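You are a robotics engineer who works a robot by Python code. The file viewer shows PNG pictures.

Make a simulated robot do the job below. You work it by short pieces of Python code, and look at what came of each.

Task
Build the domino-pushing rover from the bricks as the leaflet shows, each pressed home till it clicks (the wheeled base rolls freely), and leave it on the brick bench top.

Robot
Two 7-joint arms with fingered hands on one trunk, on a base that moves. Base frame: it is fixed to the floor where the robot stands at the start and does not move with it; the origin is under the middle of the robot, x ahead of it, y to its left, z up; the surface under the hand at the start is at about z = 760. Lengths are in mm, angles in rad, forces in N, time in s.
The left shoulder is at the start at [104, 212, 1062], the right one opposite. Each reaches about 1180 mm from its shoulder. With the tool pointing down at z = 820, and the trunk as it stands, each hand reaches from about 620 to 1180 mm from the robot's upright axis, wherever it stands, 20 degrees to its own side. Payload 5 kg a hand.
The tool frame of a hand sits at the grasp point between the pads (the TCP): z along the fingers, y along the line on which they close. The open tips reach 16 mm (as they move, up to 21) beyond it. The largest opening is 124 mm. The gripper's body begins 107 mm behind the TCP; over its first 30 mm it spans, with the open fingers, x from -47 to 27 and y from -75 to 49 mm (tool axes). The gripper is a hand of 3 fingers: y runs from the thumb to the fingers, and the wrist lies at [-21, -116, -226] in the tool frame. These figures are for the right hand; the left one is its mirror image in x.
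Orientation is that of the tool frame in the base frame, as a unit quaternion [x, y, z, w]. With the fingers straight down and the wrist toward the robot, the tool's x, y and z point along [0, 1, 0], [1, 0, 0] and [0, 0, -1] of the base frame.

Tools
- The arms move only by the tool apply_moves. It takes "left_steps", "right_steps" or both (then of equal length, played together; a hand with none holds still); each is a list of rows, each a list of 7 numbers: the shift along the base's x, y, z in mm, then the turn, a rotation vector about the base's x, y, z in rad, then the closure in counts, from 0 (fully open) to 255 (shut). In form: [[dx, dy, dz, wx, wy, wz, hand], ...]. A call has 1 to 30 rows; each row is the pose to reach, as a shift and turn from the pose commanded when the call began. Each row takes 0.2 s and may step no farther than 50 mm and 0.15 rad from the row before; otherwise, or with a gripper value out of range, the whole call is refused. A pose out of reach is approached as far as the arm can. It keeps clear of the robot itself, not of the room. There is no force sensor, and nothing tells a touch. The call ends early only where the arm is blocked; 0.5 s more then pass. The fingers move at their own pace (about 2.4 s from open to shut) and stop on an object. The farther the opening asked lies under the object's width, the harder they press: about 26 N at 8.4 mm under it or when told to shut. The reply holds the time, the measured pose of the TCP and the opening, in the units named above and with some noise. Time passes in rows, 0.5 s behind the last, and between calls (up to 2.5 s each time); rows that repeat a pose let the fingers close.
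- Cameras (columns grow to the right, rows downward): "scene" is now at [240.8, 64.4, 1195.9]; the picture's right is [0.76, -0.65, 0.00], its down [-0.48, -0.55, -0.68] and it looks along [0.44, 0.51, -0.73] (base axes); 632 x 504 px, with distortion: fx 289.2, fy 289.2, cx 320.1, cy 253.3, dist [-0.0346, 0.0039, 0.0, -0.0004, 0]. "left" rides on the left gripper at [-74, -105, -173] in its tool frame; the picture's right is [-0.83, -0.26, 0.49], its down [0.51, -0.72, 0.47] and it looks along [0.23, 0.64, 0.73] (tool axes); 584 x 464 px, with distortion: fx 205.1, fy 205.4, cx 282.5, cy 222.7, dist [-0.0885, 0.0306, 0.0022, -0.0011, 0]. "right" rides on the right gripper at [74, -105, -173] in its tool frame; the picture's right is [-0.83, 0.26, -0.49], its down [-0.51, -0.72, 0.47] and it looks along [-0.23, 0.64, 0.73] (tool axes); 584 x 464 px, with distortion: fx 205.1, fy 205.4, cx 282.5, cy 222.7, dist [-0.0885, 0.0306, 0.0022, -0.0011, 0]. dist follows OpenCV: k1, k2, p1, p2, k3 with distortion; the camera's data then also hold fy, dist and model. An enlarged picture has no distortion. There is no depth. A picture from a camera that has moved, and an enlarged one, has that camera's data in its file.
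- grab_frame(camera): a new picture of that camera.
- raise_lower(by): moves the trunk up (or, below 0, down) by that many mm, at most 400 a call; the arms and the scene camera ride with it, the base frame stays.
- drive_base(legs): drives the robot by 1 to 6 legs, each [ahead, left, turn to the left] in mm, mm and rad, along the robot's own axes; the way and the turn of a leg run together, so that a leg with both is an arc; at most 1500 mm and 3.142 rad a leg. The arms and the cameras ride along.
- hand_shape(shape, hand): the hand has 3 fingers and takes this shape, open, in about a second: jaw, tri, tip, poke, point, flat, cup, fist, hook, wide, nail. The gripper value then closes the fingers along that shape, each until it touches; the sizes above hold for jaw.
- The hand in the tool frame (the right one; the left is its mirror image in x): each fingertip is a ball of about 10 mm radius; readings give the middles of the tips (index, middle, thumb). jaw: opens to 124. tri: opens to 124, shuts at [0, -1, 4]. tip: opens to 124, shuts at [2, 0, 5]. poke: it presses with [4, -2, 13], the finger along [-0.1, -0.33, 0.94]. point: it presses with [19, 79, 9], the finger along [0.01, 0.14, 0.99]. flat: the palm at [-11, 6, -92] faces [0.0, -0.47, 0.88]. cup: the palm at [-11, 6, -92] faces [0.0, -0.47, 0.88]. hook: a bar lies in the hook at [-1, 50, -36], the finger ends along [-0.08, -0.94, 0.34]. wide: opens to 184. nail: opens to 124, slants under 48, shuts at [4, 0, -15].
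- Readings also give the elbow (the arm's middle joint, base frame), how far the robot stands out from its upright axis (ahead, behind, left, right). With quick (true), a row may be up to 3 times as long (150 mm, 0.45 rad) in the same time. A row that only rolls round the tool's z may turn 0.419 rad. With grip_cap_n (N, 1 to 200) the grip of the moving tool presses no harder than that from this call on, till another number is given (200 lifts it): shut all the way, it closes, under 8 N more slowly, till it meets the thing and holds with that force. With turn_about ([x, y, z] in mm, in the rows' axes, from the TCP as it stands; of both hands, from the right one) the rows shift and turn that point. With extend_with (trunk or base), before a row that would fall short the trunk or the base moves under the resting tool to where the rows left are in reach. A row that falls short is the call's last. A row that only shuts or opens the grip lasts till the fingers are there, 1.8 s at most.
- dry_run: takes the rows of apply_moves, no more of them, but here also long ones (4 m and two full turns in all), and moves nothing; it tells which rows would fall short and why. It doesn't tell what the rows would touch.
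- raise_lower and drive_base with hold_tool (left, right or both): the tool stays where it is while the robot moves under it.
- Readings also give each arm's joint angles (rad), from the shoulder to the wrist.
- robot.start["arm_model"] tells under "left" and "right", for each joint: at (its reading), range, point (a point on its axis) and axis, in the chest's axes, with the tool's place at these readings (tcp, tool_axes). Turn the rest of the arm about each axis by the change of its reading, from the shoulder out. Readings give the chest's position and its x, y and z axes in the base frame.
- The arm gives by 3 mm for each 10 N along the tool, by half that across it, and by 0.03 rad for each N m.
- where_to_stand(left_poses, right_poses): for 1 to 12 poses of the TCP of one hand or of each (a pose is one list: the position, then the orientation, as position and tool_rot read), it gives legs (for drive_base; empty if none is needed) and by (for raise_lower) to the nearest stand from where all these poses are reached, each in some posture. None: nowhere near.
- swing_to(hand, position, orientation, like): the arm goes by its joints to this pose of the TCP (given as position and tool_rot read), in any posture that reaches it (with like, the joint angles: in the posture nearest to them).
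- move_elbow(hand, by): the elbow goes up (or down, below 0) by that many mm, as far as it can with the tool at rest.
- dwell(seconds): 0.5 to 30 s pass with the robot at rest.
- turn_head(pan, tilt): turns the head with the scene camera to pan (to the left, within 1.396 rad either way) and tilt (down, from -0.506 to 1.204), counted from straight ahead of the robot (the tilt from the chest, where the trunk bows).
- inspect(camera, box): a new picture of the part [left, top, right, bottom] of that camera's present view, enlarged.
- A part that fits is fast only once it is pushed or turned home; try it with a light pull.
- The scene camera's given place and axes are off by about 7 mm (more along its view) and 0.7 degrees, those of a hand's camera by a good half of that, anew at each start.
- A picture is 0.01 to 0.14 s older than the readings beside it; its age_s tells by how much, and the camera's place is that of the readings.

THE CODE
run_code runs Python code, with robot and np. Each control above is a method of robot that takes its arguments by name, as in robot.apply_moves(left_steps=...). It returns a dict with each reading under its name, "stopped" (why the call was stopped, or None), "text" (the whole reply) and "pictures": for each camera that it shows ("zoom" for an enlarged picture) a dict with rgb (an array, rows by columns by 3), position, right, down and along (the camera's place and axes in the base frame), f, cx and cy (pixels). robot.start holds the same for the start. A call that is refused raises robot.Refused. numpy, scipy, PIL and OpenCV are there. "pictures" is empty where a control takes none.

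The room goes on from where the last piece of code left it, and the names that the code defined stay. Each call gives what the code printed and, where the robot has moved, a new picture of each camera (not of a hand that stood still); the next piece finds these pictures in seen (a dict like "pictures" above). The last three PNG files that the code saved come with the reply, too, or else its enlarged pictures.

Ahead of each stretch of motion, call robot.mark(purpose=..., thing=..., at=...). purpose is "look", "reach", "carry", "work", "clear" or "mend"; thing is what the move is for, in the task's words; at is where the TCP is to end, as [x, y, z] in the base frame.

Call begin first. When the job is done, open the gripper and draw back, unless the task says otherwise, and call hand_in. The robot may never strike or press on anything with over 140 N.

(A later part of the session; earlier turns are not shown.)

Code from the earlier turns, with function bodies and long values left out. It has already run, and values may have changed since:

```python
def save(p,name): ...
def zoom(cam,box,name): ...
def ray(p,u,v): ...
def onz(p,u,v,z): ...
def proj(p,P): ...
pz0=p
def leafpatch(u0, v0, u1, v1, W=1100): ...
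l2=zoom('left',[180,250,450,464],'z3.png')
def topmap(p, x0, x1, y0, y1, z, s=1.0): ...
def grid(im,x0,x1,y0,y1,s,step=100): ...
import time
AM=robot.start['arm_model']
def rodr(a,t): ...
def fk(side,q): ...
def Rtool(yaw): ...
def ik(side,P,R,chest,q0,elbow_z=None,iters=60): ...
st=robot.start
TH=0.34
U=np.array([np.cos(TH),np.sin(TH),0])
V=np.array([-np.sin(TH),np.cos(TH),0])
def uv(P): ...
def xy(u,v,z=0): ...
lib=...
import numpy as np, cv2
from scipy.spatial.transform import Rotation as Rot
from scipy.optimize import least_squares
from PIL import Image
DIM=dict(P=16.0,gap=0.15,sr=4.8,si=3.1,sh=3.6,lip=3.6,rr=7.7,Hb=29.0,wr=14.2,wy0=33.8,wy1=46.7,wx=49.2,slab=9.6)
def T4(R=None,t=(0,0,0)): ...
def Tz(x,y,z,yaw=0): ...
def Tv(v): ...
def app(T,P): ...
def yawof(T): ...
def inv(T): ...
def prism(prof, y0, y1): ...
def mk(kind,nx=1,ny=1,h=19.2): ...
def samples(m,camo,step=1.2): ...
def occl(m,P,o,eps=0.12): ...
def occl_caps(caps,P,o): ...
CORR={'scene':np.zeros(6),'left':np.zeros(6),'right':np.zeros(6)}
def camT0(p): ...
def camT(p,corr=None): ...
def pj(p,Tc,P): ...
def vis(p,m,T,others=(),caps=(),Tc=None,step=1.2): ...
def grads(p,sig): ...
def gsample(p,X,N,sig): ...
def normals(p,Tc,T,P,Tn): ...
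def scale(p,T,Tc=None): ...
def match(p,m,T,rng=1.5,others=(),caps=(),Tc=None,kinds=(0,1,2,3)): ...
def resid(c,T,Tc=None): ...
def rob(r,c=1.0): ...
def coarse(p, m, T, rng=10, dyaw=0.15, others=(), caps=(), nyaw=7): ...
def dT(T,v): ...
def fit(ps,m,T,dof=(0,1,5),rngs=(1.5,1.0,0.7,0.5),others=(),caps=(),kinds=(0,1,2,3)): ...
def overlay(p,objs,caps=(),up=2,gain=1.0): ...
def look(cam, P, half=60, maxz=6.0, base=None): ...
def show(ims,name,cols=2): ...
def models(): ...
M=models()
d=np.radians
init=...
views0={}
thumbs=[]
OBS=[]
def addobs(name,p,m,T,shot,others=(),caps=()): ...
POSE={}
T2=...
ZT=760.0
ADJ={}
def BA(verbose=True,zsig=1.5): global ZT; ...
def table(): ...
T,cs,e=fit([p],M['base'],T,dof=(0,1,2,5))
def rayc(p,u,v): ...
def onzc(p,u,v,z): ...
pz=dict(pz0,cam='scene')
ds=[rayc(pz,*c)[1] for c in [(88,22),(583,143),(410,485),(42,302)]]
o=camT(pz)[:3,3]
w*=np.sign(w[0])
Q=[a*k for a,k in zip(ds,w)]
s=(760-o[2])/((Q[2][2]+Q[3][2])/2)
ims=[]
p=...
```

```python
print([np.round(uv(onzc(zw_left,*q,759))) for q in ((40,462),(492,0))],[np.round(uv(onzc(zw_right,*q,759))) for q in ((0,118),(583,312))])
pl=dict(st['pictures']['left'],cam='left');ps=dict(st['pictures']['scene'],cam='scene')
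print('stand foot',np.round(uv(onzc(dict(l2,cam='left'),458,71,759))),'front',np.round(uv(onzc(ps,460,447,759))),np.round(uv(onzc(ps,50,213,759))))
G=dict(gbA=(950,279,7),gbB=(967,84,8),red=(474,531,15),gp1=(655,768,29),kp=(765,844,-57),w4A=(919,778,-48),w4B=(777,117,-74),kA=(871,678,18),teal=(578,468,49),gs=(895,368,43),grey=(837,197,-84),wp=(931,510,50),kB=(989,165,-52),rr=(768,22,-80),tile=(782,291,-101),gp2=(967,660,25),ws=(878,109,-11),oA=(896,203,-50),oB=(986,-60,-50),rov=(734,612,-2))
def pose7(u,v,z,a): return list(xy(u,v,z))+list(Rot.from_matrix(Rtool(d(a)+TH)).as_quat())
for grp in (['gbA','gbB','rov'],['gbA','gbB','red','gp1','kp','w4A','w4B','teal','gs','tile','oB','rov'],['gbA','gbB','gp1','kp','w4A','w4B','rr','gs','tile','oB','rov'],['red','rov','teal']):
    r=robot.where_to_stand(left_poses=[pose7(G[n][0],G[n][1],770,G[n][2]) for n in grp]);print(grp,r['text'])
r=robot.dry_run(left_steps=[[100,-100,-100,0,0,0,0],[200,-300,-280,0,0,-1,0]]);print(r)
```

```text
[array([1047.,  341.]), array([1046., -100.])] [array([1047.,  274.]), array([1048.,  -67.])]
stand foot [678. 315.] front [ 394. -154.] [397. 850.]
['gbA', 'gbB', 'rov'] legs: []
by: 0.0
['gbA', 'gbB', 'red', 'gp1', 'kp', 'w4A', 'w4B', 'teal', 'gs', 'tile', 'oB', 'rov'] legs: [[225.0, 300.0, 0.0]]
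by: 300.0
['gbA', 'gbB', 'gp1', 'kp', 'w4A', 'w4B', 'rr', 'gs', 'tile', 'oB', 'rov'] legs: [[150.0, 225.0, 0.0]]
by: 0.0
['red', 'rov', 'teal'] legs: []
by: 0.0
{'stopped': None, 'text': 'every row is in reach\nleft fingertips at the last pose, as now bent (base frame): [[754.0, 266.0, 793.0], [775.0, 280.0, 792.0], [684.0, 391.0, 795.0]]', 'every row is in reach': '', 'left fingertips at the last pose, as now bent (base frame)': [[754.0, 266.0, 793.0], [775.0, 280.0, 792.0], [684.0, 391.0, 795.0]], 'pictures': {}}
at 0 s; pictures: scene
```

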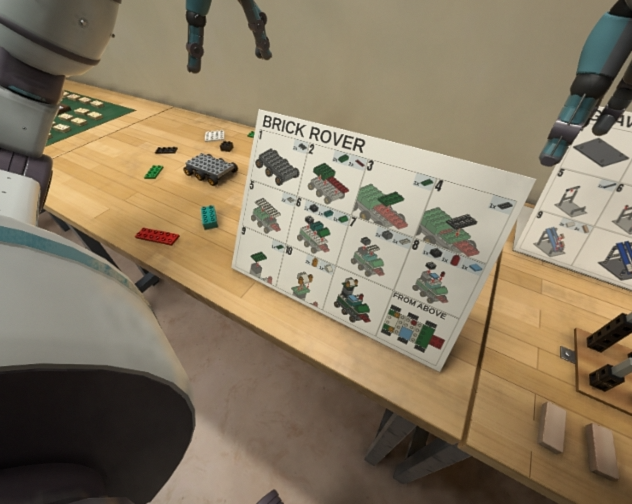

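```python
def seg2(P,a,b):
    a=np.array(a,float);b=np.array(b,float);t=np.clip(((P-a)@(b-a))/((b-a)@(b-a)),0,1);return np.linalg.norm(P-a-t[:,None]*(b-a),axis=1)
def leafdist(W):
    W=np.atleast_2d(W);u=W@U;v=W@V;P=np.stack([u,W[:,2]],1)
    d2=np.minimum(seg2(P,(485,760),(636,1023)),seg2(P,(636,1023),(680,760)))
    dv=np.maximum(np.maximum(v-320,-106-v),0);return np.hypot(d2,dv)
def armclear(side,pts,P,R):
    s=np.linspace(0,1,12)[:,None];mx=-1 if side=='left' else 1
    el,wr=pts[3],pts[5]
    c=[(leafdist(el+s*(wr-el))-50).min(),(leafdist(pts[1]+s*(el-pts[1]))-60).min()]
    palm=P+R@np.array([-10*mx,-15,-110]);c.append((leafdist(wr+s*(palm-wr))-50).min())
    c.append(leafdist(P+R@np.array([74*mx,-105,-173]))[0]-35)
    return min(c)
def chest_at(u,v,h,dz=0,fw=88,pitch=0.6525):
    H=TH+h;Rz=rodr([0,0,1],H);return (xy(u,v,1074+dz)+Rz@np.array([fw-2,0,0]),Rz@rodr([0,1,0],pitch))
QL=np.array([1.2,0.9,0.6,1.5,1.0,-0.8,0.1]);QR=np.array([1.2,0.9,-0.6,1.5,1.0,-0.8,0.1])
def evalstand(side,ch,names,ezs=(1050,1150,1250,1350)):
    out={}
    for n in names:
        u,v,a=G[n];P=xy(u,v,770 if n!='rov' else 820);R=Rtool(d(a)+TH);row=[]
        for ez in ezs:
            q,err,pts=ik(side,P,R,ch,st[side+'_joint angles'],ez)
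            row.append('  --    ' if err>2 else '%4d:%3d'%(pts[3][2],min(999,armclear(side,pts,P,R))))
        out[n]=row
    return out
t0=time.time()
res=[evalstand('left',chest_at(*s),list(G)) for s in ((50,400,0,0),(50,400,-0.3,150),(50,500,-0.4,150))]
for n in G: print('%5s'%n,' | '.join(' '.join(r[n]) for r in res))
print(time.time()-t0)
```

```text
gbA 1049:104   --       --       --     | 1050:110 1149:119   --       --     | 1050:117 1149:124   --       --    
  gbB 1049:  1   --       --       --     | 1050: 40 1149: 74 1249:102   --     | 1050: 30 1149: 66 1220: 85   --    
  red   --       --       --       --     |   --       --       --       --     |   --       --       --       --    
  gp1 1050:297 1149:297 1249:297 1349:297 | 1050:297 1150:297 1205:297 1205:297 | 1050:297 1150:297 1197:297 1197:297
   kp 1050:467 1149:467 1241:467 1241:467 | 1050:467 1150:467 1204:467 1204:467 | 1050:500 1150:500 1210:500 1210:500
  w4A 1049:467 1149:467 1209:467 1209:467 | 1049:465 1149:467 1249:466 1273:466 | 1049:471 1149:471 1249:471 1299:471
  w4B 1049: -7   --       --       --     | 1050: -7 1150: -7   --       --     | 1050: -7 1149: -7   --       --    
   kA 1049:257 1149:257 1249:257 1282:257 | 1049:257 1149:257 1249:257 1349:257 | 1049:257 1149:257 1249:257 1349:257
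 teal   --       --       --       --     | 1102: -5 1149: -5 1203: -5 1203: -5 | 1112: -5 1119: -5 1120: -5 1120: -5
   gs 1049: 86   --       --       --     | 1050: 89 1149: 95 1187: 96 1187: 96 | 1049: 94 1149: 98   --       --    
 grey 1049: 66   --       --       --     | 1050: 66 1149: 66 1167: 66 1167: 66 | 1050: 66 1149: 66   --       --    
   wp 1049:178   --       --       --     | 1049:178 1149:178 1249:178 1303:178 | 1049:178 1149:178 1249:178 1288:178
   kB 1049:129   --       --       --     | 1050:150 1149:164 1249:167   --     | 1050:160 1149:172 1248:168   --    
   rr 1049: -7   --       --       --     | 1050: -7 1149: -7   --       --     | 1050: -7 1149: -7 1249: -7   --    
 tile 1049: 82   --       --       --     | 1050: 82 1149: 82 1249: 82 1285: 82 | 1050: 82 1149: 82 1249: 82 1264: 82
  gp2 1049:303 1149:303 1199:303 1199:303 | 1049:303 1149:303 1249:303 1349:303 | 1049:303 1149:303 1249:303 1349:303
   ws 1049: 21   --       --       --     | 1050: 36 1149: 55   --       --     | 1050: 40 1149: 58 1249: 66   --    
   oA 1049: 85   --       --       --     | 1050: 85 1149: 85 1154: 85 1154: 85 | 1050: 85 1149: 85   --       --    
   oB   --       --       --       --     | 1057:-24 1135: 41 1133: 40   --     |   --       --       --       --    
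  rov 1050:186 1149:186 1249:186 1349:186 | 1050:186 1149:186 1249:186 1349:186 | 1049:186 1149:186 1249:186 1349:186
11.829113721847534
at 0 s; pictures: none, as the robot has not moved
```

```python
AX={s:np.array([np.array(a)/np.linalg.norm(a) for a in AM[s]['axis']]) for s in('left','right')}
def fkb(side,Q):
    m=AM[side];n=len(Q);R=np.tile(np.eye(3),(n,1,1));t=np.zeros((n,3));pts=[];axs=[]
    for i in range(7):
        a=AX[side][i];p=np.array(m['point'][i]);pts.append(R@p+t);axs.append(R@a)
        K=np.array([[0,-a[2],a[1]],[a[2],0,-a[0]],[-a[1],a[0],0]]);th=(Q[:,i]-m['at'][i])[:,None,None]
        Ri=np.eye(3)+np.sin(th)*K+(1-np.cos(th))*(K@K);t=(R@(p-Ri@p)[...,None])[...,0]+t;R=R@Ri
    return R@np.array(m['tcp'])+t,R@np.array(m['tool_axes']).T,np.stack(pts,1),np.stack(axs,1)
def ikall(side,P,R,chest,n=120,seed=0):
    cp,cR=chest;Pc=cR.T@(np.array(P)-cp);Rc=cR.T@R;rg=np.array(AM[side]['range']);rs=np.random.RandomState(seed)
    Q=np.clip(np.array(st[side+'_joint angles'])*[1,1,1,.8,1,.6,.5]+rs.randn(n,7)*[.8,.6,.8,.4,.8,.5,.8],rg[:,0]+.03,rg[:,1]-.03)
    for it in range(40):
        p,Rr,pts,axs=fkb(side,Q);e=np.c_[Pc-p,300*Rot.from_matrix(Rc@Rr.transpose(0,2,1)).as_rotvec()]
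        J=np.concatenate([np.cross(axs,p[:,None]-pts),300*axs],2).transpose(0,2,1)
        dq=(J.transpose(0,2,1)@np.linalg.solve(J@J.transpose(0,2,1)+300*np.eye(6),e[...,None]))[...,0]
        dq*=np.minimum(1,0.5/np.maximum(1e-9,np.abs(dq).max(1)))[:,None];Q=np.clip(Q+dq,rg[:,0]+.03,rg[:,1]-.03)
    ok=np.linalg.norm(e,axis=1)<1.5
    return Q[ok],pts[ok]@cR.T+cp
def leafdist(W):
    W=np.atleast_2d(W);u=W@U;v=W@V;P=np.stack([u,W[:,2]],1)
    d2=seg2(P,(485,760),(636,1023));dv=np.maximum(np.maximum(v-320,-106-v),0);return np.hypot(d2,dv)
def summ(side,ch,n,z=None):
    u,v,a=G[n];P=xy(u,v,z or (770 if n!='rov' else 820));R=Rtool(d(a)+TH);Q,pts=ikall(side,P,R,ch)
    ok=(Q[:,5]<0.3)&(pts[:,3,2]>900) if len(Q) else []
    if np.sum(ok)==0:return '        --          '
    Q,pts=Q[ok],pts[ok];z=pts[:,3,2];c=np.array([armclear(side,x,P,R) for x in pts]);k=np.argmin(np.abs(z-1100))
    return '%4d-%4d c%4d/%4d'%(z.min(),z.max(),c[k],c.max())
stands=[('left',(0,400,0,0)),('left',(-50,350,0,0)),('left',(50,400,-0.3,0)),('left',(50,400,-0.3,150)),('right',(0,400,0,0)),('right',(0,550,0,0))]
t0=time.time()
for n in G: print('%5s'%n,' | '.join(summ(s,chest_at(*c),n) for s,c in stands))
print(time.time()-t0)
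```

```text
gbA  902- 973 c  94/  94 |  901- 978 c  71/  71 |  955-1108 c 120/ 122 |  902-1027 c 112/ 112 |  900-1237 c  -5/  51 |  900-1216 c -19/  33
  gbB         --           |         --           |  900- 976 c  63/  69 |  904-1043 c  37/  37 |  901-1203 c -19/  33 |  901-1154 c -18/   4
  red         --           |         --           |         --           |         --           |  902-1356 c  51/ 162 |         --          
  gp1  918-1354 c 297/ 297 |  918-1340 c 297/ 297 |  937-1331 c 297/ 297 |  909-1307 c 297/ 297 |  902-1300 c  36/ 227 |  900-1343 c  38/ 256
   kp  906-1216 c 503/ 503 |  906-1186 c 518/ 518 |  913-1233 c 403/ 403 |  903-1267 c 467/ 467 |         --           | 1009-1137 c 177/ 208
  w4A  901-1180 c 482/ 482 |  901-1127 c 479/ 480 |  902-1208 c 403/ 403 |  902-1249 c 466/ 467 |         --           |  934-1107 c 178/ 187
  w4B  903-1233 c  28/  40 |  905-1211 c  14/  22 |  902- 916 c  40/  40 |  900-1317 c  40/  40 |  999-1265 c -40/  -1 |  919-1223 c -47/ -15
   kA  913-1253 c 275/ 275 |  909-1236 c 275/ 275 |  906-1343 c 275/ 275 |  903-1346 c 275/ 275 |  907-1238 c   2/ 132 |  903-1259 c   7/ 140
 teal 1062-1063 c  -5/  -5 | 1028-1147 c  -5/  -5 |         --           | 1127-1205 c  -5/  -5 |  900-1333 c  41/  41 |  903-1265 c  41/  41
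   gs  905- 960 c  83/  83 |  913- 970 c  69/  69 |  944-1163 c  98/ 100 |  900-1182 c  97/  98 |  904-1210 c -11/  38 |  901-1167 c -18/   9
 grey  902-1075 c 105/ 105 |  900- 966 c  92/  92 |  905-1150 c 105/ 105 |  902-1167 c 105/ 105 | 1030-1257 c -19/  45 |  985-1237 c -27/  30
   wp  901- 964 c 181/ 181 |  902- 975 c 170/ 170 |  953-1261 c 186/ 186 |  906-1303 c 186/ 186 |  904-1144 c   0/  30 |  900-1140 c  -4/  18
   kB  931- 988 c  77/  77 |         --           |  907- 930 c 165/ 165 |  902-1017 c 144/ 144 |  901-1205 c  -2/  62 |  903-1192 c -10/  47
   rr  901-1191 c  16/  16 |  901-1173 c   2/   2 |  901- 906 c  40/  40 |  902- 990 c  29/  29 |  987-1241 c -43/  -8 |  902-1199 c -39/ -22
 tile  905- 946 c 114/ 114 |  901- 933 c 114/ 114 |  900-1227 c 114/ 114 |  901-1268 c 114/ 114 | 1085-1269 c  -9/  41 | 1072-1258 c -26/  33
  gp2  902-1133 c 325/ 325 |  900-1100 c 322/ 324 |  958-1321 c 325/ 325 |  901-1362 c 325/ 325 |  901-1127 c  11/  38 |  901-1193 c   9/  98
   ws  901- 973 c   6/  11 |  900- 975 c -14/ -13 |  914- 953 c  56/  59 |  902-1015 c  33/  33 |  905-1260 c -37/  10 |  917-1197 c -34/ -14
   oA  906- 943 c 105/ 105 |  901- 946 c  84/  84 |  905-1142 c 122/ 122 |  905-1140 c 122/ 122 |  900-1253 c -19/  43 |  905-1230 c -26/  26
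   oB         --           |         --           |  914- 989 c   6/   6 | 1054-1081 c   0/   0 |  900-1182 c  -7/  36 |  901-1165 c -11/  26
  rov  944-1342 c 186/ 186 |  950-1337 c 186/ 186 |  902-1353 c 186/ 186 |  901-1311 c 186/ 186 |  902-1346 c  19/ 176 |  902-1354 c  36/ 177
26.473146200180054
at 0 s; pictures: none, as the robot has not moved
```

```python
G.update(rr=(768,22,-100),oB=(986,-60,-65),oA=(896,203,-60),tealW=(578,468,-41),tealB=(578,468,-131))
def relpose(S,u,v,z,a):
    Ts=Tz(*xy(S[0],S[1]),TH+S[2]);T=inv(Ts)@T4(Rtool(d(a)+TH),xy(u,v,z));return list(T[:3,3])+list(Rot.from_matrix(T[:3,:3]).as_quat())
def probe(S,names,side='left'):
    r=robot.where_to_stand(**{side+'_poses':[relpose(S,G[n][0],G[n][1],770 if n!='rov' else 800,G[n][2]) for n in names]});return r['text'].replace('\n',' ')
t0=time.time()
for S in ((50,350,-0.3),(50,400,-0.5),(0,350,-0.5),(80,300,-0.3),(80,450,-0.7)):
    print(S)
    for grp in (['gbB','oB','ws','kB','rov','kp','gp1','w4A'],['red'],['teal'],['tealW'],['tealB']):
        print('   ',grp,probe(S,grp))
print(time.time()-t0)
```

```text
(50, 350, -0.3)
    ['gbB', 'oB', 'ws', 'kB', 'rov', 'kp', 'gp1', 'w4A'] legs: [[150.0, -75.0, 0.0]] by: 0.0
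    ['red'] legs: [] by: 300.0
    ['teal'] legs: [] by: 100.0
    ['tealW'] legs: [[-75.0, 0.0, 0.0]] by: 0.0
    ['tealB'] legs: [] by: 0.0
(50, 400, -0.5)
    ['gbB', 'oB', 'ws', 'kB', 'rov', 'kp', 'gp1', 'w4A'] legs: [[150.0, -75.0, 0.0]] by: 0.0
    ['red'] legs: [] by: 300.0
    ['teal'] legs: [[-75.0, 0.0, 0.0]] by: 0.0
    ['tealW'] legs: [] by: 200.0
    ['tealB'] legs: [] by: 0.0
(0, 350, -0.5)
    ['gbB', 'oB', 'ws', 'kB', 'rov', 'kp', 'gp1', 'w4A'] legs: [[150.0, 0.0, 0.0]] by: 0.0
    ['red'] legs: [] by: 300.0
    ['teal'] legs: [] by: 100.0
    ['tealW'] legs: [] by: 100.0
    ['tealB'] legs: [] by: 0.0
(80, 300, -0.3)
    ['gbB', 'oB', 'ws', 'kB', 'rov', 'kp', 'gp1', 'w4A'] legs: [[75.0, 0.0, 0.0]] by: 0.0
    ['red'] legs: [] by: 300.0
    ['teal'] legs: [] by: 200.0
    ['tealW'] legs: [] by: 200.0
    ['tealB'] legs: [] by: 0.0
(80, 450, -0.7)
    ['gbB', 'oB', 'ws', 'kB', 'rov', 'kp', 'gp1', 'w4A'] legs: [[75.0, -75.0, 0.0]] by: 0.0
    ['red'] legs: [] by: 300.0
    ['teal'] legs: [] by: 200.0
    ['tealW'] legs: [] by: 300.0
    ['tealB'] legs: [] by: 0.0
7.69663143157959
at 0 s; pictures: scene
```

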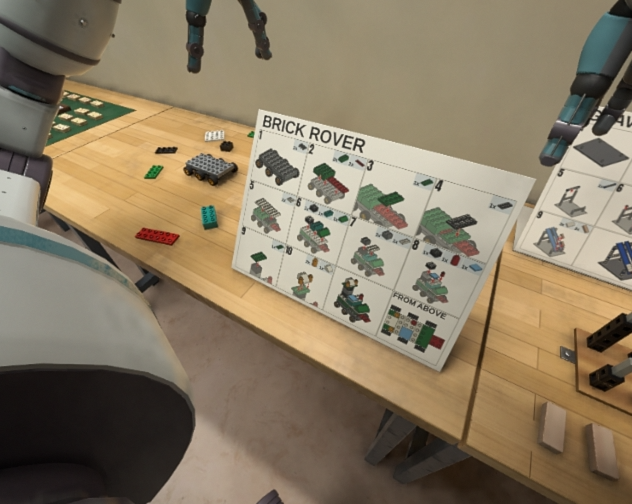

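```python
def dry_rel(S,n,side='left'):
    pz_=relpose(S,G[n][0],G[n][1],770 if n!='rov' else 800,G[n][2]);P0=np.array(st[side+'_position']);R0=Rot.from_quat(st[side+'_tool_rot'])
    w=(Rot.from_quat(pz_[3:])*R0.inv()).as_rotvec();dp=np.array(pz_[:3])-P0
    r=robot.dry_run(**{side+'_steps':[list(dp+[0,0,150])+list(w)+[0],list(dp)+list(w)+[0]]});return r['text'].split('\n')[0][:230]
for S in ((60,300,-0.3),(60,380,-0.5),(60,250,-0.5)):
    print(S)
    for n in ['gbB','oB','ws','kB','rr','w4B','rov','kp','gp1','w4A','tealB','tealW']:
        print('   ',n,probe(S,[n]),'|',dry_rel(S,n))
```

```text
(60, 300, -0.3)
    gbB legs: [] by: 0.0 | left hand would fall short: row 1, 2 (row 1: the arm would meet the other arm; short by 170.0 mm and 0.105 rad; another posture of the arm reaches the last pose; with extend_with the robot looks for a place from which the rows are
    oB legs: [[150.0, 0.0, 0.0]] by: 0.0 | left hand would fall short: row 1, 2 (row 1: joint 2 at its end (1 is at the shoulder); short by 144.0 mm and 0.14 rad; another posture of the arm reaches the last pose; with extend_with the robot looks for a place from which the 
    ws legs: [] by: 0.0 | left hand would fall short: row 1, 2 (row 1: the arm would meet the other arm; short by 129.0 mm and 0.017 rad; another posture of the arm reaches the last pose; with extend_with the robot looks for a place from which the rows are
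    kB legs: [] by: 0.0 | every row is in reach
    rr legs: [] by: 0.0 | left hand would fall short: row 1, 2 (row 1: the arm would meet the other arm; short by 146.0 mm and 0.279 rad; another posture of the arm reaches the last pose; with extend_with the robot looks for a place from which the rows are
    w4B legs: [] by: 0.0 | left hand would fall short: row 1, 2 (row 1: the arm would meet the other arm; short by 34.0 mm and 0.052 rad; another posture of the arm reaches the last pose; with extend_with the robot looks for a place from which the rows are 
    rov legs: [] by: 0.0 | every row is in reach
    kp legs: [] by: 0.0 | every row is in reach
    gp1 legs: [] by: 0.0 | every row is in reach
    w4A legs: [] by: -100.0 | every row is in reach
    tealB legs: [] by: 0.0 | every row is in reach
    tealW legs: [[-75.0, 0.0, 0.0]] by: 0.0 | left hand would fall short: row 1, 2 (row 1: joint 4 at its end (1 is at the shoulder); short by 69.0 mm and 0.07 rad; the last pose is in reach with the trunk moved by 150.0 mm; with extend_with the robot looks for a place from w
(60, 380, -0.5)
    gbB legs: [] by: 0.0 | left hand would fall short: row 1, 2 (row 1: joint 2 at its end (1 is at the shoulder); short by 6.0 mm and 0.0 rad; another posture of the arm reaches the last pose; with extend_with the robot looks for a place from which the row
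    oB legs: [[75.0, 0.0, 0.0]] by: -100.0 | left hand would fall short: row 1, 2 (row 1: joint 2 at its end (1 is at the shoulder); short by 79.0 mm and 0.07 rad; another posture of the arm reaches the last pose; with extend_with the robot looks for a place from which the r
    ws legs: [] by: 0.0 | left hand would fall short: row 1, 2 (row 1: the arm would meet the other arm; short by 47.0 mm and 0.017 rad; another posture of the arm reaches the last pose; with extend_with the robot looks for a place from which the rows are 
    kB legs: [] by: 0.0 | every row is in reach
    rr legs: [] by: 0.0 | left hand would fall short: row 1, 2 (row 1: the arm would meet the other arm; short by 58.0 mm and 0.105 rad; another posture of the arm reaches the last pose; with extend_with the robot looks for a place from which the rows are 
    w4B legs: [] by: 0.0 | every row is in reach
    rov legs: [] by: 0.0 | every row is in reach
    kp legs: [] by: 0.0 | every row is in reach
    gp1 legs: [] by: 0.0 | every row is in reach
    w4A legs: [] by: 0.0 | every row is in reach
    tealB legs: [] by: 0.0 | every row is in reach
    tealW legs: [] by: 200.0 | left hand would fall short: row 1, 2 (row 1: joint 4 at its end (1 is at the shoulder); short by 103.0 mm and 0.052 rad; the last pose is in reach with the trunk moved by 200.0 mm; with extend_with the robot looks for a place from
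(60, 250, -0.5)
    gbB legs: [] by: 0.0 | every row is in reach
    oB legs: [[75.0, 0.0, 0.0]] by: 0.0 | every row is in reach
    ws legs: [] by: 0.0 | every row is in reach
    kB legs: [] by: 0.0 | every row is in reach
    rr legs: [] by: 0.0 | every row is in reach
    w4B legs: [] by: 0.0 | every row is in reach
    rov legs: [] by: 0.0 | every row is in reach
    kp legs: [] by: 0.0 | every row is in reach
    gp1 legs: [] by: 0.0 | every row is in reach
    w4A legs: [[0.0, 75.0, 0.0]] by: 0.0 | every row is in reach
    tealB legs: [] by: 0.0 | every row is in reach
    tealW legs: [] by: 100.0 | left hand would fall short: row 1, 2 (row 1: joint 4 at its end (1 is at the shoulder); short by 45.0 mm and 0.035 rad; the last pose is in reach with the trunk moved by 100.0 mm; with extend_with the robot looks for a place from
at 0 s; pictures: scene
```

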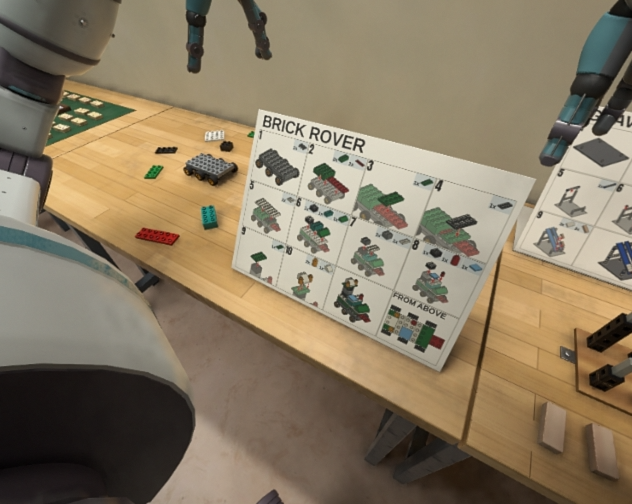

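```python
def sweep(side,P,R,ch):
    Q,pts=ikall(side,P,R,ch,n=40);ok=(Q[:,5]<0.2) if len(Q) else []
    if np.sum(ok)==0:return []
    cp,cR=ch;Pc=cR.T@(P-cp);Rc=cR.T@R;rg=np.array(AM[side]['range'])
    Q=Q[ok];q0=Q[np.argsort(np.abs(pts[ok][:,3,2]-1000))[0]];out=[]
    for sg in(1,-1):
        q=q0.copy();nprev=None
        for k in range(45):
            for it in range(3):
                p,Rr,pts,axs=fk(side,q);e=np.r_[Pc-p,300*Rot.from_matrix(Rc@Rr.T).as_rotvec()];J=np.vstack([np.cross(axs,p-pts).T,300*axs.T]);q=q+np.linalg.pinv(J)@e
            if (q<rg[:,0]).any() or (q>rg[:,1]).any() or np.linalg.norm(e)>2:break
            out.append((sg*k,q.copy(),pts@cR.T+cp));nv=np.linalg.svd(J)[2][-1]
            if nprev is None:nv*=sg*np.sign(nv[np.abs(nv).argmax()])
            elif nv@nprev<0:nv=-nv
            nprev=nv;q=q+0.12*nv
    out.sort(key=lambda x:x[0]);return out
def rep(side,S,n):
    u,v,a=G[n];P=xy(u,v,770 if n!='rov' else 800);R=Rtool(d(a)+TH);o=sweep(side,P,R,chest_at(*S))
    return ' '.join('(%d,%d,%d)c%d'%(*uv(x[2][3]),x[2][3][2],armclear(side,x[2],P,R)) for x in o[::max(1,len(o)//6)] if x[2][3][2]>820)
for S in ((60,300,-0.5),(60,400,-0.6),(70,470,-0.75)):
    print(S)
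    for n in ['gbA','gbB','ws','oB','kB','rr','w4B','gs','rov','tealB']:print('  %5s'%n,rep('left',S,n))
```

```text
(60, 300, -0.5)
    gbA (647,530,1315)c111 (657,594,1261)c113 (662,638,1202)c115 (663,665,1148)c116 (662,681,1101)c117 (659,688,1058)c117 (655,691,1017)c118
    gbB (710,457,1198)c110 (718,479,1160)c102 (723,494,1121)c95 (725,505,1082)c91 (724,511,1044)c89 (721,513,1006)c89 (718,512,987)c89
     ws (677,483,1275)c68 (690,516,1235)c67 (699,541,1194)c66 (705,561,1153)c63 (707,574,1113)c60 (707,583,1074)c58 (705,588,1037)c58 (701,589,999)c59
     oB (700,349,1204)c102 (722,401,1140)c75 (730,432,1038)c55 (710,415,926)c42 (671,357,844)c0 (551,137,837)c-45
     kB (676,497,1274)c163 (681,523,1255)c164 (686,560,1219)c166 (690,600,1161)c167 (690,624,1098)c168 (687,634,1038)c169
     rr (691,476,1247)c71 (700,501,1215)c71 (708,525,1173)c71 (714,545,1123)c71 (714,558,1069)c71 (711,563,1014)c71
    w4B (647,508,1322)c40 (652,524,1309)c40 (665,575,1259)c40 (675,626,1179)c40 (676,653,1107)c40 (672,664,1043)c40
     gs (633,545,1330)c87 (643,613,1274)c90 (647,660,1213)c92 (647,689,1157)c93 (645,705,1111)c94 (642,713,1071)c95 (639,717,1035)c95
    rov (282,913,1107)c187 (274,915,1044)c187 (272,912,1001)c187 (273,898,931)c187 (281,869,856)c187
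  tealB (408,889,1074)c106 (403,891,1044)c106 (397,890,1010)c106 (394,887,982)c106 (388,877,929)c106 (383,851,859)c106
(60, 400, -0.6)
    gbA (676,566,1301)c119 (693,623,1246)c123 (702,662,1188)c126 (706,687,1135)c127 (706,700,1087)c128 (703,707,1043)c129 (700,708,1014)c129
    gbB (735,490,1144)c108 (738,497,1126)c106 (741,503,1107)c104 (742,508,1088)c103 (743,512,1070)c102 (743,515,1051)c101 (742,517,1032)c101 (741,518,1014)c101 (738,518,995)c101 (738,518,995)c101
     ws (711,520,1234)c72 (724,545,1193)c73 (732,564,1152)c72 (736,578,1112)c71 (738,587,1073)c71 (736,592,1034)c71 (732,593,995)c72
     oB (705,370,1177)c94 (729,416,1113)c80 (734,436,1017)c72 (709,413,917)c56 (664,355,853)c10 (599,260,834)c-48 (544,172,881)c-51
     kB (698,530,1264)c173 (705,556,1243)c177 (714,589,1208)c180 (721,619,1162)c184 (724,640,1114)c186 (723,652,1067)c187 (720,656,1021)c187
     rr (715,501,1222)c71 (723,516,1198)c71 (730,531,1170)c71 (736,545,1138)c71 (739,556,1103)c71 (741,564,1067)c71 (739,568,1030)c71 (735,569,992)c71
    w4B (676,539,1304)c40 (699,593,1246)c40 (713,630,1185)c40 (718,654,1128)c40 (719,667,1074)c40 (715,673,1024)c40
     gs (664,578,1317)c93 (682,639,1261)c97 (691,682,1202)c100 (695,708,1147)c102 (695,723,1100)c103 (693,731,1058)c103 (689,734,1018)c104
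    rov (355,987,1090)c187 (348,988,1030)c187 (345,984,988)c187 (344,968,919)c187 (347,937,845)c187
  tealB (490,939,1069)c106 (486,941,1046)c106 (482,942,1020)c106 (479,941,999)c106 (472,935,955)c106 (462,918,890)c106
(70, 470, -0.75)
    gbA (690,547,1323)c123 (716,611,1272)c128 (732,658,1214)c131 (739,687,1159)c133 (742,703,1112)c135 (741,713,1071)c135 (739,717,1033)c136
    gbB (744,473,1188)c124 (755,492,1153)c122 (762,505,1117)c119 (766,515,1082)c117 (767,521,1047)c117 (764,523,1011)c116 (762,523,994)c117
     ws (720,500,1264)c75 (738,529,1226)c77 (752,551,1186)c79 (760,568,1147)c81 (765,580,1109)c81 (767,588,1072)c82 (766,593,1036)c82 (763,595,1000)c82
     oB (724,387,1172)c102 (755,442,1066)c92 (732,429,927)c81 (658,343,841)c9 (563,214,866)c-44 (521,141,996)c-32 (553,164,1144)c35
     kB (710,516,1287)c181 (719,540,1272)c185 (735,584,1234)c191 (749,630,1173)c197 (755,657,1111)c200 (754,669,1055)c201 (751,672,1013)c201
     rr (725,486,1247)c71 (739,507,1220)c71 (752,529,1183)c71 (762,549,1136)c71 (767,564,1085)c71 (767,571,1033)c71 (764,573,997)c71
    w4B (695,532,1315)c40 (718,574,1274)c40 (738,617,1215)c40 (750,646,1158)c40 (754,663,1106)c40 (754,672,1058)c40 (750,676,1013)c40
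     gs (680,558,1339)c96 (706,625,1287)c102 (723,675,1226)c104 (731,706,1169)c105 (733,724,1122)c106 (733,734,1083)c107 (731,739,1047)c107 (729,741,1025)c107
    rov 
  tealB (547,959,1078)c106 (542,962,1047)c106 (536,963,1011)c106 (531,961,982)c106 (521,953,927)c106 (507,929,855)c106
at 0 s; pictures: none, as the robot has not moved
```

```python
from scipy.spatial.transform import Slerp
RD=dict(st)
def Tread(r,side): return T4(Rot.from_quat(r[side+'_tool_rot']).as_matrix(),r[side+'_position'])
CMD={s:T4(Rtool(0),st[s+'_position']) for s in('left','right')}
GRIP={'left':0,'right':0}
LOG=[];SHOT=[0]
def upd(r):
    for k,v in r.items():
        if k not in('pictures','text'):RD[k]=v
    SHOT[0]+=1;LOG.append({k:v for k,v in r.items() if k!='pictures'})
def cnt(w): return int(np.clip(round(255*(1-w/124.)),0,255))
def TT(P,yaw): return T4(Rtool(yaw),P)
def hdg(T): return np.arctan2(T[1,1],T[0,1])
def path(T0,wps,vmax=40,wmax=0.13,nmin=3,blend=40):
    # rounded polyline through poses, eased in and out
    Ts=[T0]+list(wps);P=np.array([T[:3,3] for T in Ts]);Rs=Rot.from_matrix([T[:3,:3] for T in Ts])
    ang=np.array([(Rs[i+1]*Rs[i].inv()).magnitude() for i in range(len(Ts)-1)])
    L=np.maximum(np.maximum(np.linalg.norm(np.diff(P,axis=0),axis=1),ang*vmax/wmax),1e-3);s=np.r_[0,np.cumsum(L)];tot=s[-1]
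    def warp(x):
        w=np.zeros(len(Ts));i=min(np.searchsorted(s,x,side='right')-1,len(L)-1);f=(x-s[i])/L[i];w[i]=1-f;w[i+1]=f
        for k in range(1,len(Ts)-1):
            b=min(blend,L[k-1]/2,L[k]/2)
            if abs(x-s[k])<b:
                t=(x-s[k]+b)/(2*b);w[:]=0;w[k-1]=(1-t)**2*b/L[k-1];w[k+1]=t*t*b/L[k];w[k]=1-w[k-1]-w[k+1]
        return w
    n=max(nmin,int(np.ceil(tot/vmax))+2)
    ramp=min(2.0,n/2.);tt=np.linspace(0,n,n*20+1);vel=np.minimum(1,np.minimum(tt,n-tt)/ramp);cum=np.cumsum(vel);cum=(cum-cum[0])/(cum[-1]-cum[0])
    sl=Slerp(np.arange(len(Ts)),Rs);out=[]
    for k in range(1,n+1):
        w=warp(cum[k*20]*tot);out.append(T4(sl(np.clip(w@np.arange(len(Ts)),0,len(Ts)-1)).as_matrix(),w@P))
    return out
def rows_of(side,Ts,grips):
    C=CMD[side];return [[float(x) for x in np.r_[T[:3,3]-C[:3,3],Rot.from_matrix(T[:3,:3]@C[:3,:3].T).as_rotvec()]]+[int(g)] for T,g in zip(Ts,grips)]
def status(side='left'):
    Tm=Tread(RD,side);C=CMD[side]
    print(side,'t',RD['t'],'pos',RD[side+'_position'],'uv',np.round(uv(Tm[:3,3])),'err',np.round(Tm[:3,3]-C[:3,3],1),np.round(Rot.from_matrix(Tm[:3,:3]@C[:3,:3].T).as_rotvec(),3),'w',RD[side+'_width'],'tips',RD[side+'_fingertips'],'elb',np.round(uv(RD[side+'_elbow'])),RD[side+'_elbow'][2],'q',RD[side+'_joint angles'],'STOP' if RD['stopped'] else '',RD['stopped'] or '')
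def play(Ts,grips=None,side='left',other=None,dry=False,quiet=False,**kw):
    if grips is None:grips=GRIP[side]
    if np.isscalar(grips):grips=[grips]*len(Ts)
    a={side+'_steps':rows_of(side,Ts,grips)};os_='right' if side=='left' else 'left'
    if other is not None:
        other=(list(other)+[other[-1]]*len(Ts))[:len(Ts)];a[os_+'_steps']=rows_of(os_,other,[GRIP[os_]]*len(Ts))
    if dry:
        r=robot.dry_run(**a);print(len(Ts),'rows:',r['text'][:420]);return r
    r=robot.apply_moves(**a,**kw);upd(r);CMD[side]=Ts[-1].copy();GRIP[side]=grips[-1]
    if other is not None:CMD[os_]=other[-1].copy()
    if r['stopped'] or 'short' in r['text']:print('!!',r['text'])
    if not quiet:status(side)
    return r
def mark(purpose,thing,T): robot.mark(purpose=purpose,thing=thing,at=[float(round(x,1)) for x in (T[:3,3] if np.ndim(T)==2 else T)])
def near(a,ref,per): return a+per*np.round((ref-a)/per)
Tr=POSE['red'];h=near(yawof(Tr)+np.pi/2,0,np.pi)
pre=TT(Tr[:3,3]+[0,0,62],h)
Ts=path(CMD['left'],[TT([300,660,900],h*0.85),pre])
for tgt in ([500,-330,1120],[450,-420,1100],[560,-300,1120]):
    Tq=path(CMD['right'],[TT(tgt,-0.4)],vmax=46);print(len(Tq),len(Ts));play(Tq,side='right',dry=True)
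play(Ts+[TT(Tr[:3,3]+[0,0,20],h)],dry=True)
```

```text
13 12
13 rows: every row is in reach
right fingertips at the last pose, as now bent (base frame): [[568.0, -350.0, 1117.0], [560.0, -373.0, 1116.0], [433.0, -302.0, 1119.0]]
15 12
15 rows: every row is in reach
right fingertips at the last pose, as now bent (base frame): [[518.0, -440.0, 1097.0], [510.0, -463.0, 1096.0], [383.0, -392.0, 1099.0]]
12 12
12 rows: every row is in reach
right fingertips at the last pose, as now bent (base frame): [[628.0, -320.0, 1117.0], [620.0, -343.0, 1116.0], [493.0, -272.0, 1119.0]]
13 rows: every row is in reach
left fingertips at the last pose, as now bent (base frame): [[334.0, 692.0, 775.0], [320.0, 712.0, 774.0], [211.0, 618.0, 777.0]]
at 0 s; pictures: scene
```

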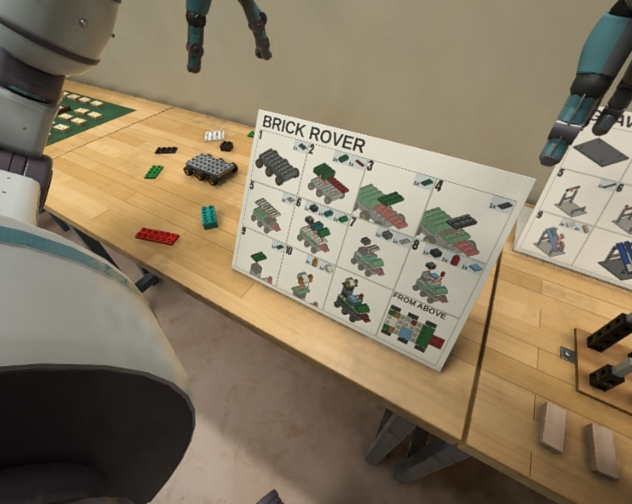

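```python
mark('reach','red 2x6 plate',pre)
Tq=path(CMD['right'],[TT([500,-330,1120],-0.4)],vmax=46)
Ts=path(CMD['left'],[TT([300,660,900],h*0.85),pre],vmax=37);print(len(Ts),len(Tq))
r=play(Ts,cnt(50),other=Tq);status('right');print(r['text'])
```

```text
13 13
left t 3.0 pos [270.0, 658.9, 821.8] uv [474. 531.] err [0.4 0.2 0.9] [-0.    -0.004  0.002] w 49.2 tips [[-8.3, 33.8, 5.1], [15.0, 35.4, 5.0], [0.4, -36.4, 4.4]] elb [  8. 513.] 772.0 q [-0.103, 0.532, 1.424, 2.396, 1.068, -1.644, 0.257]  
right t 3.0 pos [500.9, -327.5, 1120.3] uv [ 363. -476.] err [0.9 2.5 0.3] [-0.001 -0.003  0.003] w 123.6 tips [[9.1, 70.6, 4.0], [-16.4, 72.1, 5.5], [-0.6, -71.4, 1.7]] elb [   3. -706.] 1139.6 q [2.642, 1.314, -1.169, 2.384, 1.578, -1.96, 1.36]  
t: 3.0
left_position: [270.0, 658.9, 821.8]
left_tool_rot: [0.465, 0.885, 0.001, 0.002]
left_width: 49.2
left_shape: jaw
left_fingertips: [[-8.3, 33.8, 5.1], [15.0, 35.4, 5.0], [0.4, -36.4, 4.4]]
left_joint angles: [-0.103, 0.532, 1.424, 2.396, 1.068, -1.644, 0.257]
left_elbow: [-163.1, 486.1, 772.0]
right_position: [500.9, -327.5, 1120.3]
right_tool_rot: [0.833, 0.554, 0.001, 0.001]
right_width: 123.6
right_shape: jaw
right_fingertips: [[9.1, 70.6, 4.0], [-16.4, 72.1, 5.5], [-0.6, -71.4, 1.7]]
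right_joint angles: [2.642, 1.314, -1.169, 2.384, 1.578, -1.96, 1.36]
right_elbow: [238.2, -664.7, 1139.6]
left joints allow a turn about the tool's z of: [3.316, -1.745]
right joints allow a turn about the tool's z of: [0.175, -2.967]
trunk travel left (down, up): [-250.0, 313.0]
robot x, y, heading: [1.9, 0.2, 0.003]
stands out: [587.0, 300.0, 727.0, 750.0]
chest position: [88.6, 0.3, 1074.9]
chest axes: [[0.7953, 0.0001, -0.6062], [-0.0001, 1.0, 0.0], [0.6062, 0.0, 0.7953]]
head pan, tilt: [0.859, 0.822]
at 3 s; pictures: scene, right, left
```

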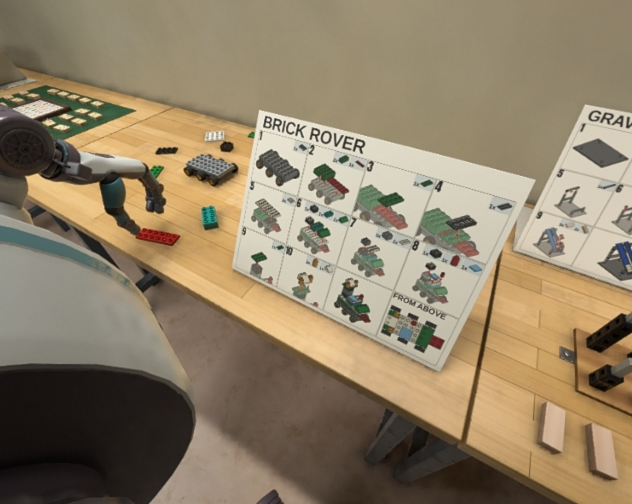

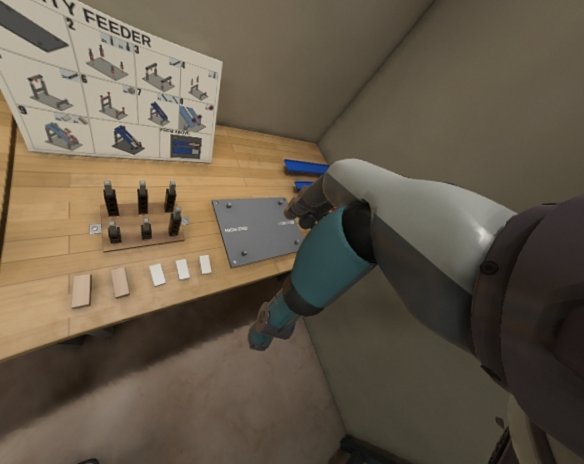

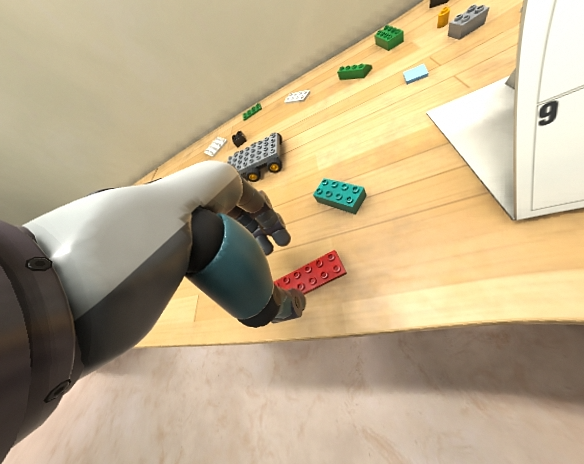

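```python
def handcaps(side='left',T=None,tips=None):
    T=Tread(RD,side) if T is None else T;tips=np.array(RD[side+'_fingertips'] if tips is None else tips);sx=1 if side=='right' else -1;caps=[]
    for k,t in enumerate(tips):
        if k<2: mid=np.array([t[0],0.55*t[1]+27,-38.]);top=np.array([t[0],32,-100.]);caps+=[(t,mid,12.0),(mid,top,14)]
        else: mid=np.array([t[0]+0,0.62*t[1]-30,-36.]);top=np.array([0,-45,-100.]);caps+=[(t,mid,12.5),(mid+[0,0,-6],top,20)]
    return [(app(T,a),app(T,b),r) for a,b,r in caps]
def grab(cam): return dict(robot.grab_frame(camera=cam)['pictures'][cam],cam=cam)
def thumb(p,objs,caps=(),r=45,size=300,c3=None,gain=1.0):
    T=objs[-1][1];s=scale(p,T);up=max(1,int(np.ceil(size/(2*r*s))));im=overlay(p,objs,caps,up=up,gain=gain)
    c=(pj(p,camT(p),T[:3,3]+[0,0,6] if c3 is None else c3)[0]*up).astype(int);R=int(s*r*up);b=R+800
    im=cv2.copyMakeBorder(im,b,b,b,b,0)[max(0,c[1]+b-R):c[1]+b+R,max(0,c[0]+b-R):c[0]+b+R]
    return cv2.resize(im,(size,size),interpolation=cv2.INTER_AREA) if im.size else np.zeros((size,size,3),np.uint8)
def survey(cam,names,rng=6,add=True,dyaw=0.03,size=200):
    base=grab(cam);caps=handcaps();th=[]
    for n in names:
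        m=M[n.rstrip('0123456789_') if n.startswith('base') else n];T=POSE[n];rad=max(m['nx'],m['ny'])*8+14
        p=look(cam,T[:3,3],rad*1.3,base=base);T1,s=coarse(p,m,T,rng,dyaw,caps=caps,nyaw=3 if dyaw<0.1 else 13);T1,cs,e=fit([p],m,T1,caps=caps)
        print(cam,n,np.round(T1[:2,3]-T[:2,3],1),round(np.degrees(yawof(T1)-yawof(T)),1),e)
        if cs and e[0][0]<0.35 and e[0][1]>0.55 and add:
            addobs(n,p,m,T1,(cam,SHOT[0]),caps=caps)
            if not any(o['name']==n for o in OBS[:-1]):POSE[n]=T1
        th.append(thumb(p,[(m,T1)],caps,rad,size))
    return th
pl=grab('left')
for n,px,a in(('wp',(297,97),-20),('gp2',(252,113),-50)):
    P=onzc(pl,*px,ZT+6);POSE[n]=Tz(P[0],P[1],ZT,d(a));print(n,P,uv(P))
th=survey('left',['red','teal','base','tile','gs','gbA','grey','kA','w4A','oA'],size=220)+survey('left',['wp','gp2'],rng=14,dyaw=0.5,size=220)
show(th,'o1.png',6)
BA()
```

```text
wp [707.97016989 787.9039162  764.91527715] [930.19796662 506.70117971]
gp2 [715.84663222 941.73843368 764.91527715] [988.92536414 649.10269026]
left red [2.2 0.9] 0.1 [(0.08, 0.98)]
left teal [2.7 1. ] 0.2 [(0.09, 0.95)]
left base [1.5 3.8] 0.1 [(0.19, 0.93)]
left tile [4.7 0.8] 0.4 [(0.11, 0.99)]
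left gs [4.4 1.6] 0.4 [(0.12, 0.93)]
left gbA [5.8 1.2] 0.2 [(0.12, 0.94)]
left grey [5.5 0.3] 0.2 [(0.1, 0.89)]
left kA [4.  3.3] -1.5 [(0.16, 0.98)]
left w4A [2.9 2.5] 0.0 [(0.25, 0.98)]
left oA [5.5 0.5] 0.0 [(0.09, 0.91)]
left wp [4.3 2.4] 1.3 [(0.28, 0.97)]
left gp2 [-10.3  13.5] -10.4 [(0.32, 0.55)]
scene [ -1.88  -4.83 -15.83] [0.0083 0.0081 0.0019] sd [1.5 1.2 1.5 0.4 0.9 1. ]
left [-4.37  0.31  3.25] [-0.0041 -0.0021 -0.0034] sd [1.2 1.4 1.4 0.6 0.6 0.9]
right [ 0.3   1.18 -5.2 ] [ 0.0037  0.0074 -0.0025] sd [1.5 1.4 1.4 0.8 0.8 1. ]
ZT 759.09 1.3 Hb 32.47 0.32
bad [('kp', ('scene', 0), 0.3), ('w4A', ('scene', 0), 0.34)]
shots {('left', 0): [-0.2, -0.2, -0.1, 0.1, -0.1, -0.2], ('left', 1): [0.1, 0.2, 0.1, -0.1, 0.1, 0.2], ('right', 0): [0.0, 0.0, -0.0, 0.0, 0.0, -0.0], ('scene', 0): [-0.0, -0.0, -0.0, 0.0, 0.0, 0.0]}
at 3 s; pictures: o1.png
```

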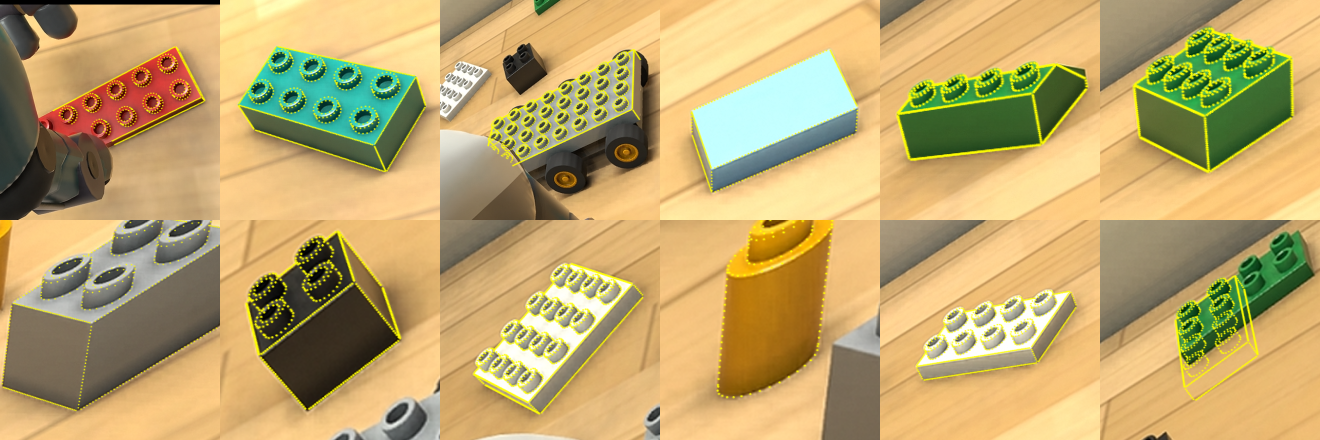

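```python
def tipsW(side='left'): return app(Tread(RD,side),RD[side+'_fingertips'])
def ballpts(p,c,r=10,n=60):
    Tc=camT(p);dv=c-Tc[:3,3];L=np.linalg.norm(dv);dv/=L;e1=np.cross(dv,[0,0,1.]);e1/=np.linalg.norm(e1);e2=np.cross(dv,e1);t=np.arange(n)*2*np.pi/n
    return pj(p,Tc,c-dv*r*r/L+r*np.sqrt(1-(r/L)**2)*(np.cos(t)[:,None]*e1+np.sin(t)[:,None]*e2))
def drawballs(p,im=None,up=1,gain=1.3):
    im=cv2.resize(np.clip(p['rgb']*gain,0,255).astype(np.uint8),None,fx=up,fy=up,interpolation=cv2.INTER_CUBIC) if im is None else im
    for c in tipsW():
        for x,y in ballpts(p,c,n=40):cv2.circle(im,(int(((x+.5)*up-.5)*8),int(((y+.5)*up-.5)*8)),7,(0,255,0),-1,cv2.LINE_AA,3)
    return im
Tm=Tread(RD,'left')
a=look('left',Tm[:3,3],62);b=look('scene',Tm[:3,3]+[0,0,5],70)
show([drawballs(a),drawballs(b)],'o1.png')
print(POSE['red'][:3,3],np.degrees(yawof(POSE['red'])))
```

```text
[270.63383119 660.55445561 759.09405638] 124.44012354215819
at 3 s; pictures: o1.png
```

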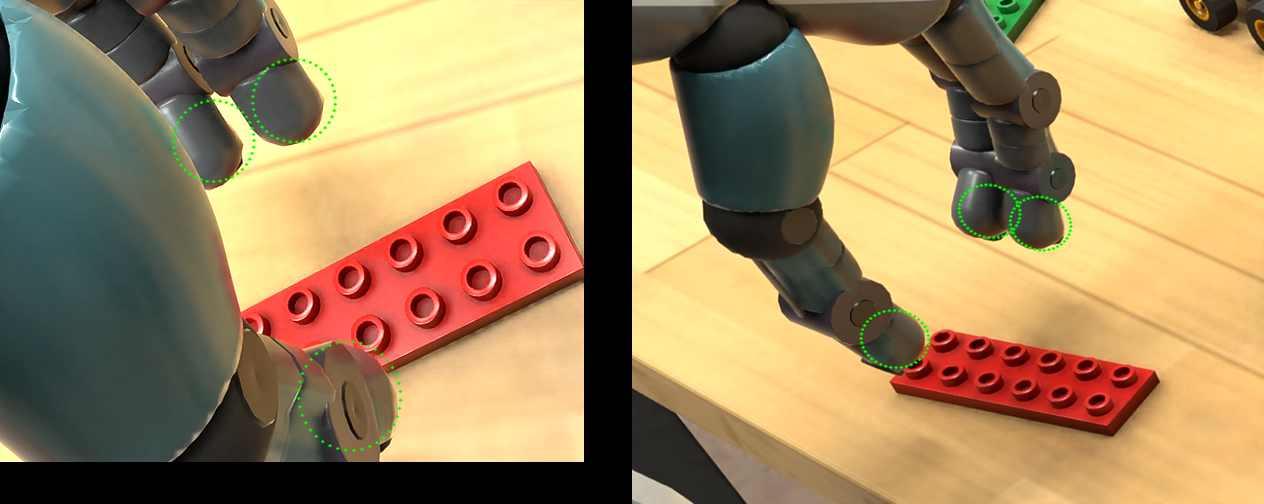

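```python
tw=tipsW();print(tw)
a=look('left',(tw[0]+tw[1])/2,20);b=look('scene',tw.mean(0),30);c=look('left',tw[2],20)
def crop(im,c,r,size):
    b=r+600;c=np.round(c).astype(int);im=cv2.copyMakeBorder(im,b,b,b,b,0)[c[1]+b-r:c[1]+b+r,c[0]+b-r:c[0]+b+r];return cv2.resize(im,(size,size),interpolation=cv2.INTER_CUBIC)
show([drawballs(a),crop(drawballs(b,up=3),pj(b,camT(b),tw[2])[0]*3,260,462),crop(drawballs(b,up=3),pj(b,camT(b),(tw[0]+tw[1])/2)[0]*3,260,462),drawballs(c)],'o1.png')
```

```text
[[302.56557514 671.23961929 816.84448675]
 [290.66448554 691.33494324 816.88945075]
 [239.81754536 638.57884137 817.2667954 ]]
at 3 s; pictures: o1.png
```

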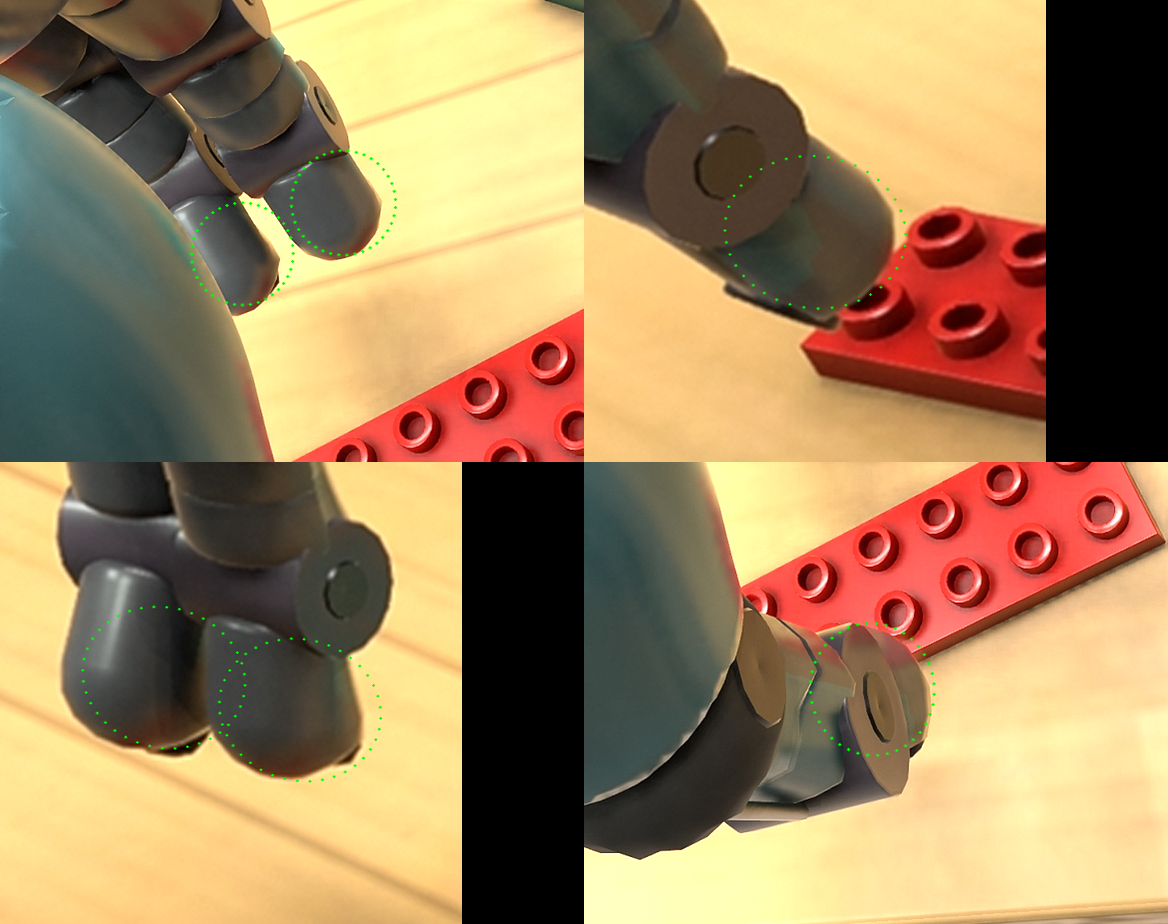

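```python
h=near(yawof(POSE['red'])+np.pi/2,0.6,np.pi);POSE['red']=Tz(*POSE['red'][:3,3],h-np.pi/2)
POSE['base']=Tz(*POSE['base'][:3,3],near(yawof(POSE['base']),-1.2,2*np.pi)) if False else POSE['base']
Rg=Rtool(h);Pg=POSE['red'][:3,3]+Rg@np.array([16,0.9,0])+[0,0,14.4];Tg=T4(Rg,Pg)
mark('reach','red 2x6 plate',Tg)
r=play(path(CMD['left'],[T4(Rg,Pg+[0,0,15]),Tg],vmax=20,blend=10),cnt(46))
a=look('left',Pg-[0,0,8],55);b=look('scene',Pg-[0,0,8],50)
show([drawballs(a,overlay(a,[(M['red'],POSE['red'])],handcaps(),up=1)),b['rgb']],'o1.png')
```

```text
left t 4.5 pos [261.1, 673.5, 776.5] uv [471. 548.] err [-1.2 -0.8  3. ] [-0.    -0.004  0.002] w 46.7 tips [[-8.5, 32.7, 4.9], [15.8, 33.3, 5.2], [-0.5, -32.6, 2.9]] elb [-10. 487.] 758.7 q [-0.105, 0.459, 1.358, 2.349, 1.012, -1.55, 0.173]
at 4 s; pictures: scene, left, o1.png
```

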